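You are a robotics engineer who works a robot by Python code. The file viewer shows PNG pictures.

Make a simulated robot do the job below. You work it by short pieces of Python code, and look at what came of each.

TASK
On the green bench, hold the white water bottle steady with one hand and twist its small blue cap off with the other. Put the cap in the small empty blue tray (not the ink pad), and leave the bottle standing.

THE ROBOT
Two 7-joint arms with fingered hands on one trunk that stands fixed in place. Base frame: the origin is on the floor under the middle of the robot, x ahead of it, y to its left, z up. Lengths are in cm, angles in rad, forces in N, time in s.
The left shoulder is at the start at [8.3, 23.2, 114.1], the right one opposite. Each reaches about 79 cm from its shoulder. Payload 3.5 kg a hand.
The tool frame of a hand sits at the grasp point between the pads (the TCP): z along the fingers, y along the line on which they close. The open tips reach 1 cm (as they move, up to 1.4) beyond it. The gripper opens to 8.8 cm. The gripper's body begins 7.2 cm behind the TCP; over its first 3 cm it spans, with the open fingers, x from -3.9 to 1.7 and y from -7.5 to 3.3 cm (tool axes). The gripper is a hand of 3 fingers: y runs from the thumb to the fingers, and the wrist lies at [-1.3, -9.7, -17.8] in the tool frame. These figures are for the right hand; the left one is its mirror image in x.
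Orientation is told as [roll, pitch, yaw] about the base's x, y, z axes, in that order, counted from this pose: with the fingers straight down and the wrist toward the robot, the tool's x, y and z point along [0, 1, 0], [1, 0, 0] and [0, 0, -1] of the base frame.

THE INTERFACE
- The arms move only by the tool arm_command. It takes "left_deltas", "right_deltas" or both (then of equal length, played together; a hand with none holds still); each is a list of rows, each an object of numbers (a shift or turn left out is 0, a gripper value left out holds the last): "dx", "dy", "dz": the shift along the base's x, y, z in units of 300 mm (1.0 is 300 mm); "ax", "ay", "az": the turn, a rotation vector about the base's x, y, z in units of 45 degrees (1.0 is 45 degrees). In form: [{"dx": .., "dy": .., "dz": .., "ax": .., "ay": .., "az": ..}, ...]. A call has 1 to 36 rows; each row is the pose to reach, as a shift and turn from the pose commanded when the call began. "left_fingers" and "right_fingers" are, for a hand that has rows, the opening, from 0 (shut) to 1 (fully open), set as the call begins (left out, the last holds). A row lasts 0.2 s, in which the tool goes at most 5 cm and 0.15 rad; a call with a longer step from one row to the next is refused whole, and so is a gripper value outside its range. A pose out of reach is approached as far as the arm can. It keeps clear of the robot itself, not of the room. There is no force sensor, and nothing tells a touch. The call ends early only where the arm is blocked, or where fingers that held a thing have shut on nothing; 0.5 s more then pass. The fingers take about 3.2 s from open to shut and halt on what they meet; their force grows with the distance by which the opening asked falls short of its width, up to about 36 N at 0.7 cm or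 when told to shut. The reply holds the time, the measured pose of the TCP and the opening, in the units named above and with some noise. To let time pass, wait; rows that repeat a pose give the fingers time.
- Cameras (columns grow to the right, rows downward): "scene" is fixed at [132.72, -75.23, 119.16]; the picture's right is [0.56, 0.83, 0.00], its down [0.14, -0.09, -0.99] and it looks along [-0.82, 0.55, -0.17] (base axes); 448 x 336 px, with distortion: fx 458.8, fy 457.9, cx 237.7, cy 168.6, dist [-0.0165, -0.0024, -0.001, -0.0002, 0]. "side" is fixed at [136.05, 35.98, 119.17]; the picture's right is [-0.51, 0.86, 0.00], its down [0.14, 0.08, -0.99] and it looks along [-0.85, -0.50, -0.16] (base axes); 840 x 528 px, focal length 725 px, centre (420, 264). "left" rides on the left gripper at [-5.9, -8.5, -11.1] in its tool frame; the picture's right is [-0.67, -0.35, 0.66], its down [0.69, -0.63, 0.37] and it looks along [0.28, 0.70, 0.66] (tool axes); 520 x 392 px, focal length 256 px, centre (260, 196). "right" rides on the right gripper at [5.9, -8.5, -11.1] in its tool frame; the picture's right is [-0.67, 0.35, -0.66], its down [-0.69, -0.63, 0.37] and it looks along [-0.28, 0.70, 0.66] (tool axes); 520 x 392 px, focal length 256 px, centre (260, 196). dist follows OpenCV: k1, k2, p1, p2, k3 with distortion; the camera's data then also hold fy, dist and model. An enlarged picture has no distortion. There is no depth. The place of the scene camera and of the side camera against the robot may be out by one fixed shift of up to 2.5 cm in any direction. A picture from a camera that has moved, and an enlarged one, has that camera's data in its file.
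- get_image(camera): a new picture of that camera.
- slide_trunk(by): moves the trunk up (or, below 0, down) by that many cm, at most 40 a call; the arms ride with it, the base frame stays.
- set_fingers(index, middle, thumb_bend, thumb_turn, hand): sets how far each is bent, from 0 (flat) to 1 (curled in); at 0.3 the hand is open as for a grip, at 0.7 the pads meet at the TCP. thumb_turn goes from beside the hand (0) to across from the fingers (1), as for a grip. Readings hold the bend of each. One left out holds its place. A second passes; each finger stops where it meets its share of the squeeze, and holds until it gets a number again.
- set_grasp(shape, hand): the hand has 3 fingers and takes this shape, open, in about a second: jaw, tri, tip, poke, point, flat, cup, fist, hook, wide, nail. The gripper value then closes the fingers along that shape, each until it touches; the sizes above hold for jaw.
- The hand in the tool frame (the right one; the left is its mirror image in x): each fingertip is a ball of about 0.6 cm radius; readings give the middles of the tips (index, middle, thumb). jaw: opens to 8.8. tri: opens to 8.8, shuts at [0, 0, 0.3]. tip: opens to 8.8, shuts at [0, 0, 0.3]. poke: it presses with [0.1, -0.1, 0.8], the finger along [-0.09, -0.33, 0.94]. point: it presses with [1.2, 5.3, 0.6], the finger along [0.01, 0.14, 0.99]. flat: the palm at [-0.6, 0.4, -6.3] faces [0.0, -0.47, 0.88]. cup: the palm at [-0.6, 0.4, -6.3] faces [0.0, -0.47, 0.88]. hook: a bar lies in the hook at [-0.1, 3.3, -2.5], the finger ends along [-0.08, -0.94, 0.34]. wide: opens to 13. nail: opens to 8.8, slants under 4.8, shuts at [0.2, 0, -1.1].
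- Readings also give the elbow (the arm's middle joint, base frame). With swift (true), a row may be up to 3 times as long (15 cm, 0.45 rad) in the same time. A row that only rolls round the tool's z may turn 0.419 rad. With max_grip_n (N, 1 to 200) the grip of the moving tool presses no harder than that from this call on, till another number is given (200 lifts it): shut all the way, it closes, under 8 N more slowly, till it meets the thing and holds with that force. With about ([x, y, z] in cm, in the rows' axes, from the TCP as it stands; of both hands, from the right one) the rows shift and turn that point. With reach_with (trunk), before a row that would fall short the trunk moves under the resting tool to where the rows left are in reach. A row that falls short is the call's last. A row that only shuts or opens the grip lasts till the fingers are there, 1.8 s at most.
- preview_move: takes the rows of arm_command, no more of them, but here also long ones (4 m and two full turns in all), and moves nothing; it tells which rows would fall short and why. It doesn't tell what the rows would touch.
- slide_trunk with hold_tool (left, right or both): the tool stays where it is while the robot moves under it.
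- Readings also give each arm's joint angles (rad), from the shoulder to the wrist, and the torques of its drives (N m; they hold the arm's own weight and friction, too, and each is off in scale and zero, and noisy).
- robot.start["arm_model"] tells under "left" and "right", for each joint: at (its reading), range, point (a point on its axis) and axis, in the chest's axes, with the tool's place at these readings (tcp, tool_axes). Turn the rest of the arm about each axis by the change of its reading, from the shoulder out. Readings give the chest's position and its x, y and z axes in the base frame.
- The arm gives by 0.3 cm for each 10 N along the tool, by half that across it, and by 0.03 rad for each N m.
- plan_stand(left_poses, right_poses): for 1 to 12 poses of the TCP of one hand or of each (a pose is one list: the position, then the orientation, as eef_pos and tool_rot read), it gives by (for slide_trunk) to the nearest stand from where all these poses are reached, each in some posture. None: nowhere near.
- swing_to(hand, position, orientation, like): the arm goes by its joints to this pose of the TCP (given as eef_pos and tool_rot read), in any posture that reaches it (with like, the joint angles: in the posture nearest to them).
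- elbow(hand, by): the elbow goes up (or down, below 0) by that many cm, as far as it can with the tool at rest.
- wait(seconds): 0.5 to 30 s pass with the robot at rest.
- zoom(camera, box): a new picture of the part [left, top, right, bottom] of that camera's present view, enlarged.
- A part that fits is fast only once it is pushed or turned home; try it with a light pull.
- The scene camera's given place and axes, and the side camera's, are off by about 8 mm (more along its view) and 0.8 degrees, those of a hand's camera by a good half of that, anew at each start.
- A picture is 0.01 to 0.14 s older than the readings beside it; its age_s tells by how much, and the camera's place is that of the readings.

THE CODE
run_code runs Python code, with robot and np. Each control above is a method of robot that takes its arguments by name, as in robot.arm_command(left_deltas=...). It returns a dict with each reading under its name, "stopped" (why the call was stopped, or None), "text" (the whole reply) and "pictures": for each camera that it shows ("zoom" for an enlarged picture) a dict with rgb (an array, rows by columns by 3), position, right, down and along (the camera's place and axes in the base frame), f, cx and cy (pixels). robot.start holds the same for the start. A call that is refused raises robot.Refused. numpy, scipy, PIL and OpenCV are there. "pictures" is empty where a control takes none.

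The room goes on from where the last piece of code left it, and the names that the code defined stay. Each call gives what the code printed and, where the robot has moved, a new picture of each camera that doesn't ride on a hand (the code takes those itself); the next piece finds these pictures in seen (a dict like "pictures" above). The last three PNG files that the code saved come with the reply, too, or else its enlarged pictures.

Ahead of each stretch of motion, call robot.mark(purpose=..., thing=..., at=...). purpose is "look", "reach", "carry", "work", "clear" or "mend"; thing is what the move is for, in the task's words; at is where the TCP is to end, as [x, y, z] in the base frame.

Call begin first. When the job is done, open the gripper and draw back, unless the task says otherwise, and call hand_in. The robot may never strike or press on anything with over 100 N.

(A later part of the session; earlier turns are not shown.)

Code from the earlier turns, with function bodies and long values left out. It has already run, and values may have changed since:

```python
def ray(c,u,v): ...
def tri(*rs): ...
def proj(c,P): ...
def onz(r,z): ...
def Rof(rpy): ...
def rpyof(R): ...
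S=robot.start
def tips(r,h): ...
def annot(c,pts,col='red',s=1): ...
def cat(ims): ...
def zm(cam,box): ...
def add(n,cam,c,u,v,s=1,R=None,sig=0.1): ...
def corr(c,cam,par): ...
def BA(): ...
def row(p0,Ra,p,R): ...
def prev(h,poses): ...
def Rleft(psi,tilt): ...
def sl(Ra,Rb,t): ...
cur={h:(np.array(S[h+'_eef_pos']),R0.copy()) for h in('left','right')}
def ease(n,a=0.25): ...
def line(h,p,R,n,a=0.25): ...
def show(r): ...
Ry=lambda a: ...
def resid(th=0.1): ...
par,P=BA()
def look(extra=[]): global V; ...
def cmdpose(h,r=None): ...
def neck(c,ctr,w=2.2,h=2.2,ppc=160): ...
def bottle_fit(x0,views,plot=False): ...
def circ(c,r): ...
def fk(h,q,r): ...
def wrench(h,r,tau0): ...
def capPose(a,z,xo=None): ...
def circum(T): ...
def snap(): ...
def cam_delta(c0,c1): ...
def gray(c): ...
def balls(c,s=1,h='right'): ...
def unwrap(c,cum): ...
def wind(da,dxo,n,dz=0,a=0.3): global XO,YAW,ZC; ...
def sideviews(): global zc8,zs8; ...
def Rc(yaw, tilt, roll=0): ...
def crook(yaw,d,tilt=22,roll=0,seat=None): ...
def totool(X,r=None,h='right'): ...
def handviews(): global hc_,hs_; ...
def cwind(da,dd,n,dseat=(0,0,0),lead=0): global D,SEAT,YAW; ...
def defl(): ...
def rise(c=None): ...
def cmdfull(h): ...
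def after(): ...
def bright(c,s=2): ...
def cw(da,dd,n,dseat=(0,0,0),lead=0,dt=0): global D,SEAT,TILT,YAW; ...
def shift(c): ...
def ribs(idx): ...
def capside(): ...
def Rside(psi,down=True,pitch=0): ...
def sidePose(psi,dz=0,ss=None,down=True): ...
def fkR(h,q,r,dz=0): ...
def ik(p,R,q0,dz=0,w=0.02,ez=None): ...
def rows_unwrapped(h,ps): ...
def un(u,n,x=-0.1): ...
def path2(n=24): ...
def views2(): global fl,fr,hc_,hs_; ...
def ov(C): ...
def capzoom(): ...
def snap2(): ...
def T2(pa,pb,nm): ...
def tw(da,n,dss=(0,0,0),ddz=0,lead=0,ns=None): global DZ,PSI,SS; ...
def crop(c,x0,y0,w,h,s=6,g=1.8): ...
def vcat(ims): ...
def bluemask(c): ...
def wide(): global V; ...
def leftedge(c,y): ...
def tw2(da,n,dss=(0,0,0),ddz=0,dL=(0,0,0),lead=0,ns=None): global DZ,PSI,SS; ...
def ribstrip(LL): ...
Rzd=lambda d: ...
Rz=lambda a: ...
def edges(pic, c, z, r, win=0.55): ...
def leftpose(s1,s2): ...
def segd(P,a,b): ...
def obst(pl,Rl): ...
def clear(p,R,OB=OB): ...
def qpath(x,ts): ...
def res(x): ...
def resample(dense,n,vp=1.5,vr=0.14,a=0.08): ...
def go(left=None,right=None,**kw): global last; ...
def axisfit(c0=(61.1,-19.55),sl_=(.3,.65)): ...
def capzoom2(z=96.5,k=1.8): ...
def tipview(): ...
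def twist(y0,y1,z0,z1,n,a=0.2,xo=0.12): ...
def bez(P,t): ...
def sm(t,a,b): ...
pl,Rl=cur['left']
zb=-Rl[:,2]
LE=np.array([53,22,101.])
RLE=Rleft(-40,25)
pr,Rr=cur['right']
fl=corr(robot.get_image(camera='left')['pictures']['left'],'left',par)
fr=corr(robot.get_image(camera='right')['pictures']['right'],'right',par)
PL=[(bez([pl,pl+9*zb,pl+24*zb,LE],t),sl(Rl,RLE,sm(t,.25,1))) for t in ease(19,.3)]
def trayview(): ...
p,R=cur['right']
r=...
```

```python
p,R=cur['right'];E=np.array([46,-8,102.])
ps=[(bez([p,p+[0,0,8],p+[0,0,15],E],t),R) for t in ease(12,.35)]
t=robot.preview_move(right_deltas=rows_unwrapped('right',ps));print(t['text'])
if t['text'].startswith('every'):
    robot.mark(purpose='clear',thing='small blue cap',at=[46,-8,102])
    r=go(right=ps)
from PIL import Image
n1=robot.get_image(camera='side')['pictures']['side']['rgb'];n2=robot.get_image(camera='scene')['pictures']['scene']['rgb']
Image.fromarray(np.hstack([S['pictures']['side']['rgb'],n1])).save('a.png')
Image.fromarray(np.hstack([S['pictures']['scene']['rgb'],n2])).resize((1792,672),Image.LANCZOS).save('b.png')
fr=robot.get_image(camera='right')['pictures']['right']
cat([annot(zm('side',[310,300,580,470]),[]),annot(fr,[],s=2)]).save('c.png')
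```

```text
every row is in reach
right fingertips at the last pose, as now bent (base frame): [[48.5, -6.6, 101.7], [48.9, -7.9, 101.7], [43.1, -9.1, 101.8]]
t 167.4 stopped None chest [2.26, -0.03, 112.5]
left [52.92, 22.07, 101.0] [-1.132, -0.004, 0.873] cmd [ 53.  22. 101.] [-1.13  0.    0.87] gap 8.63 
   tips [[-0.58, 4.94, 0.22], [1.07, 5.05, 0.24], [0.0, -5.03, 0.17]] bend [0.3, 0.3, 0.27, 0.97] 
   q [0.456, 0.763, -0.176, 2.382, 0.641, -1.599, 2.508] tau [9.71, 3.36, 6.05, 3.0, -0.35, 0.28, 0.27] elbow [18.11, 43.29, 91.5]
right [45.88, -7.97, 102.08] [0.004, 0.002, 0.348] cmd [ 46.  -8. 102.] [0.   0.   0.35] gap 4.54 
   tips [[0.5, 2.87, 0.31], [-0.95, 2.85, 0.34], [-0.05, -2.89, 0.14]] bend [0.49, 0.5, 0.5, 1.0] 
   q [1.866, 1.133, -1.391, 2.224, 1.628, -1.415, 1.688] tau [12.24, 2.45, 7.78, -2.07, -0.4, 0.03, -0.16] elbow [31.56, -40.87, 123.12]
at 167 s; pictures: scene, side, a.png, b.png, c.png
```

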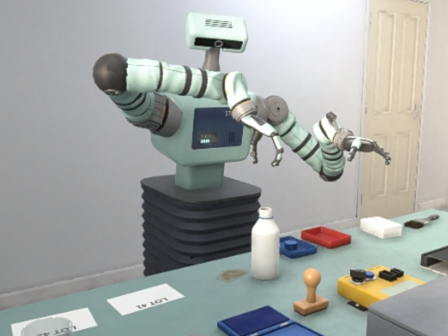

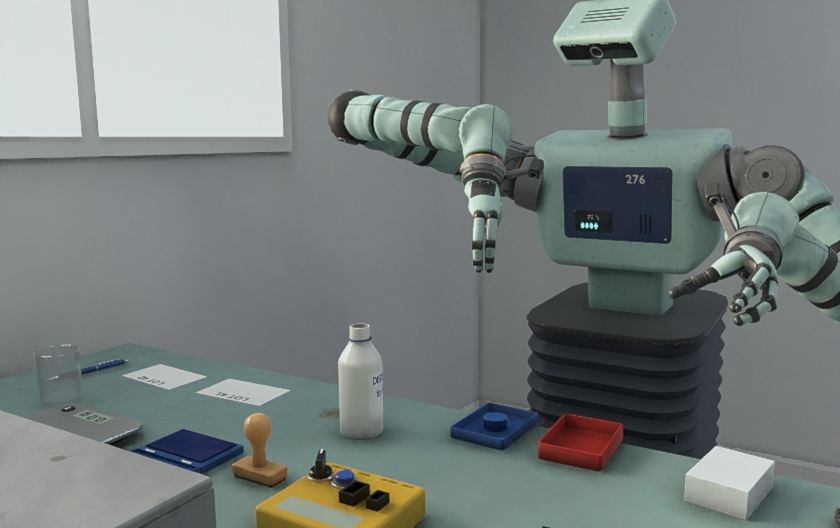

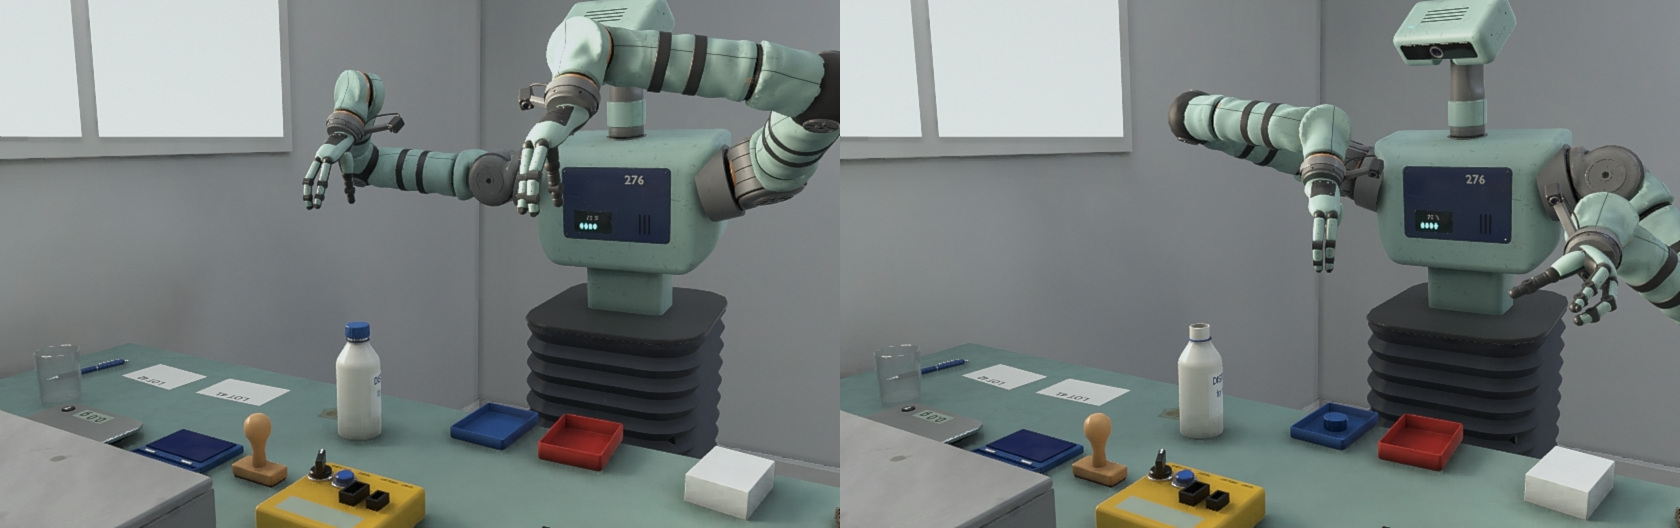

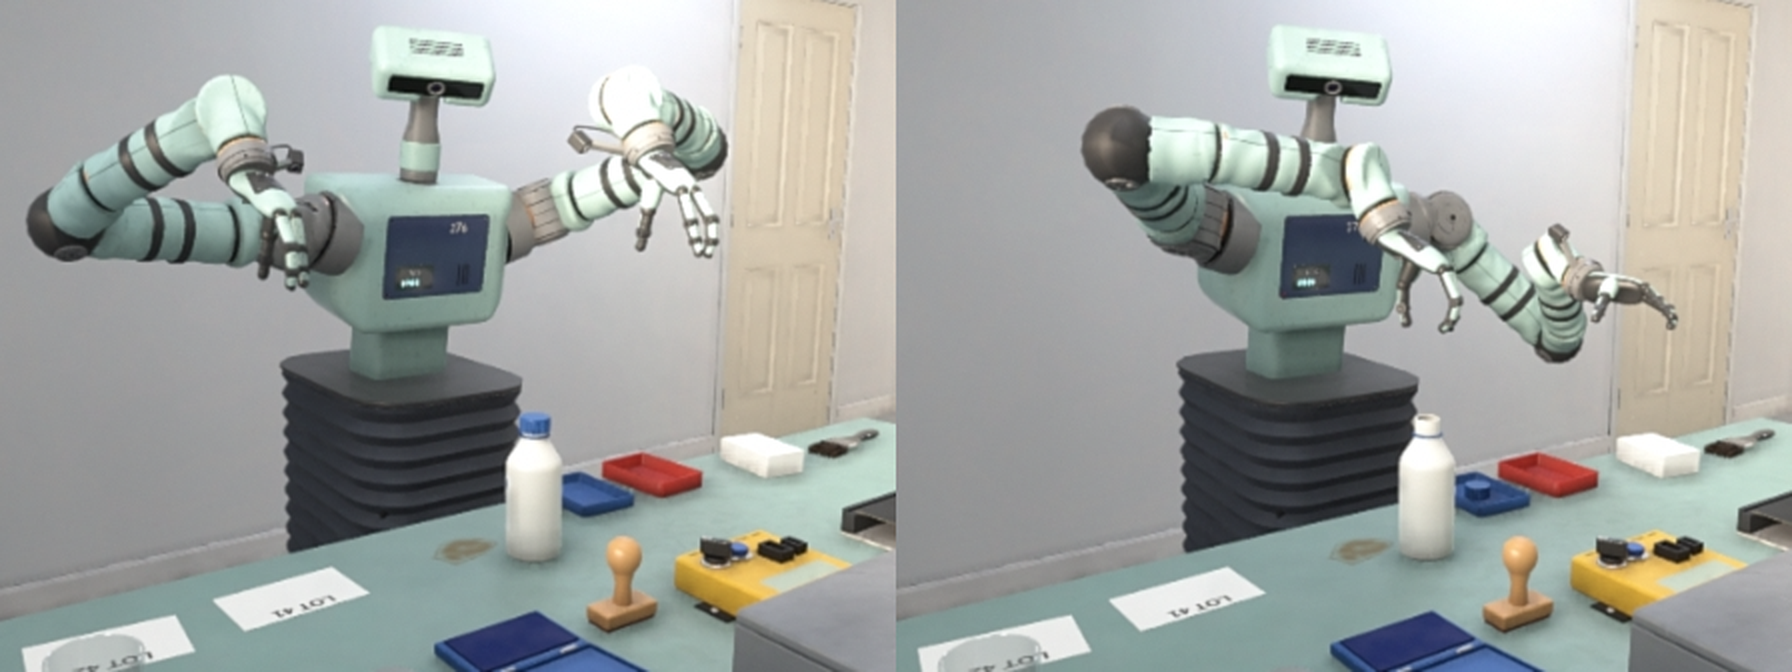

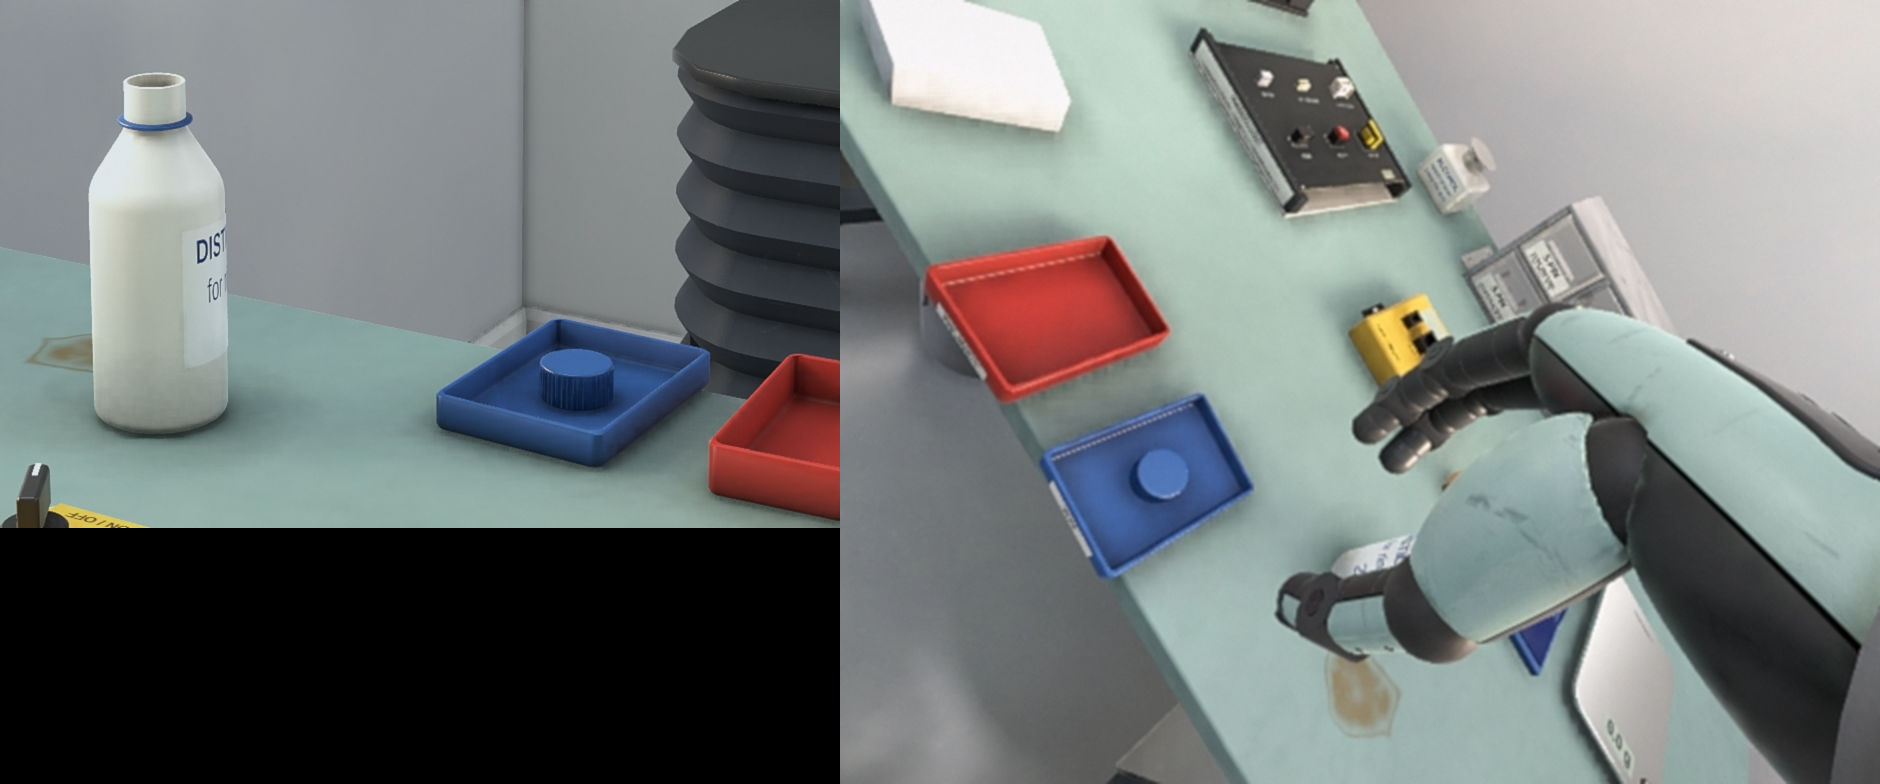

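Request:
hand_in()

```text
Handed in.
```

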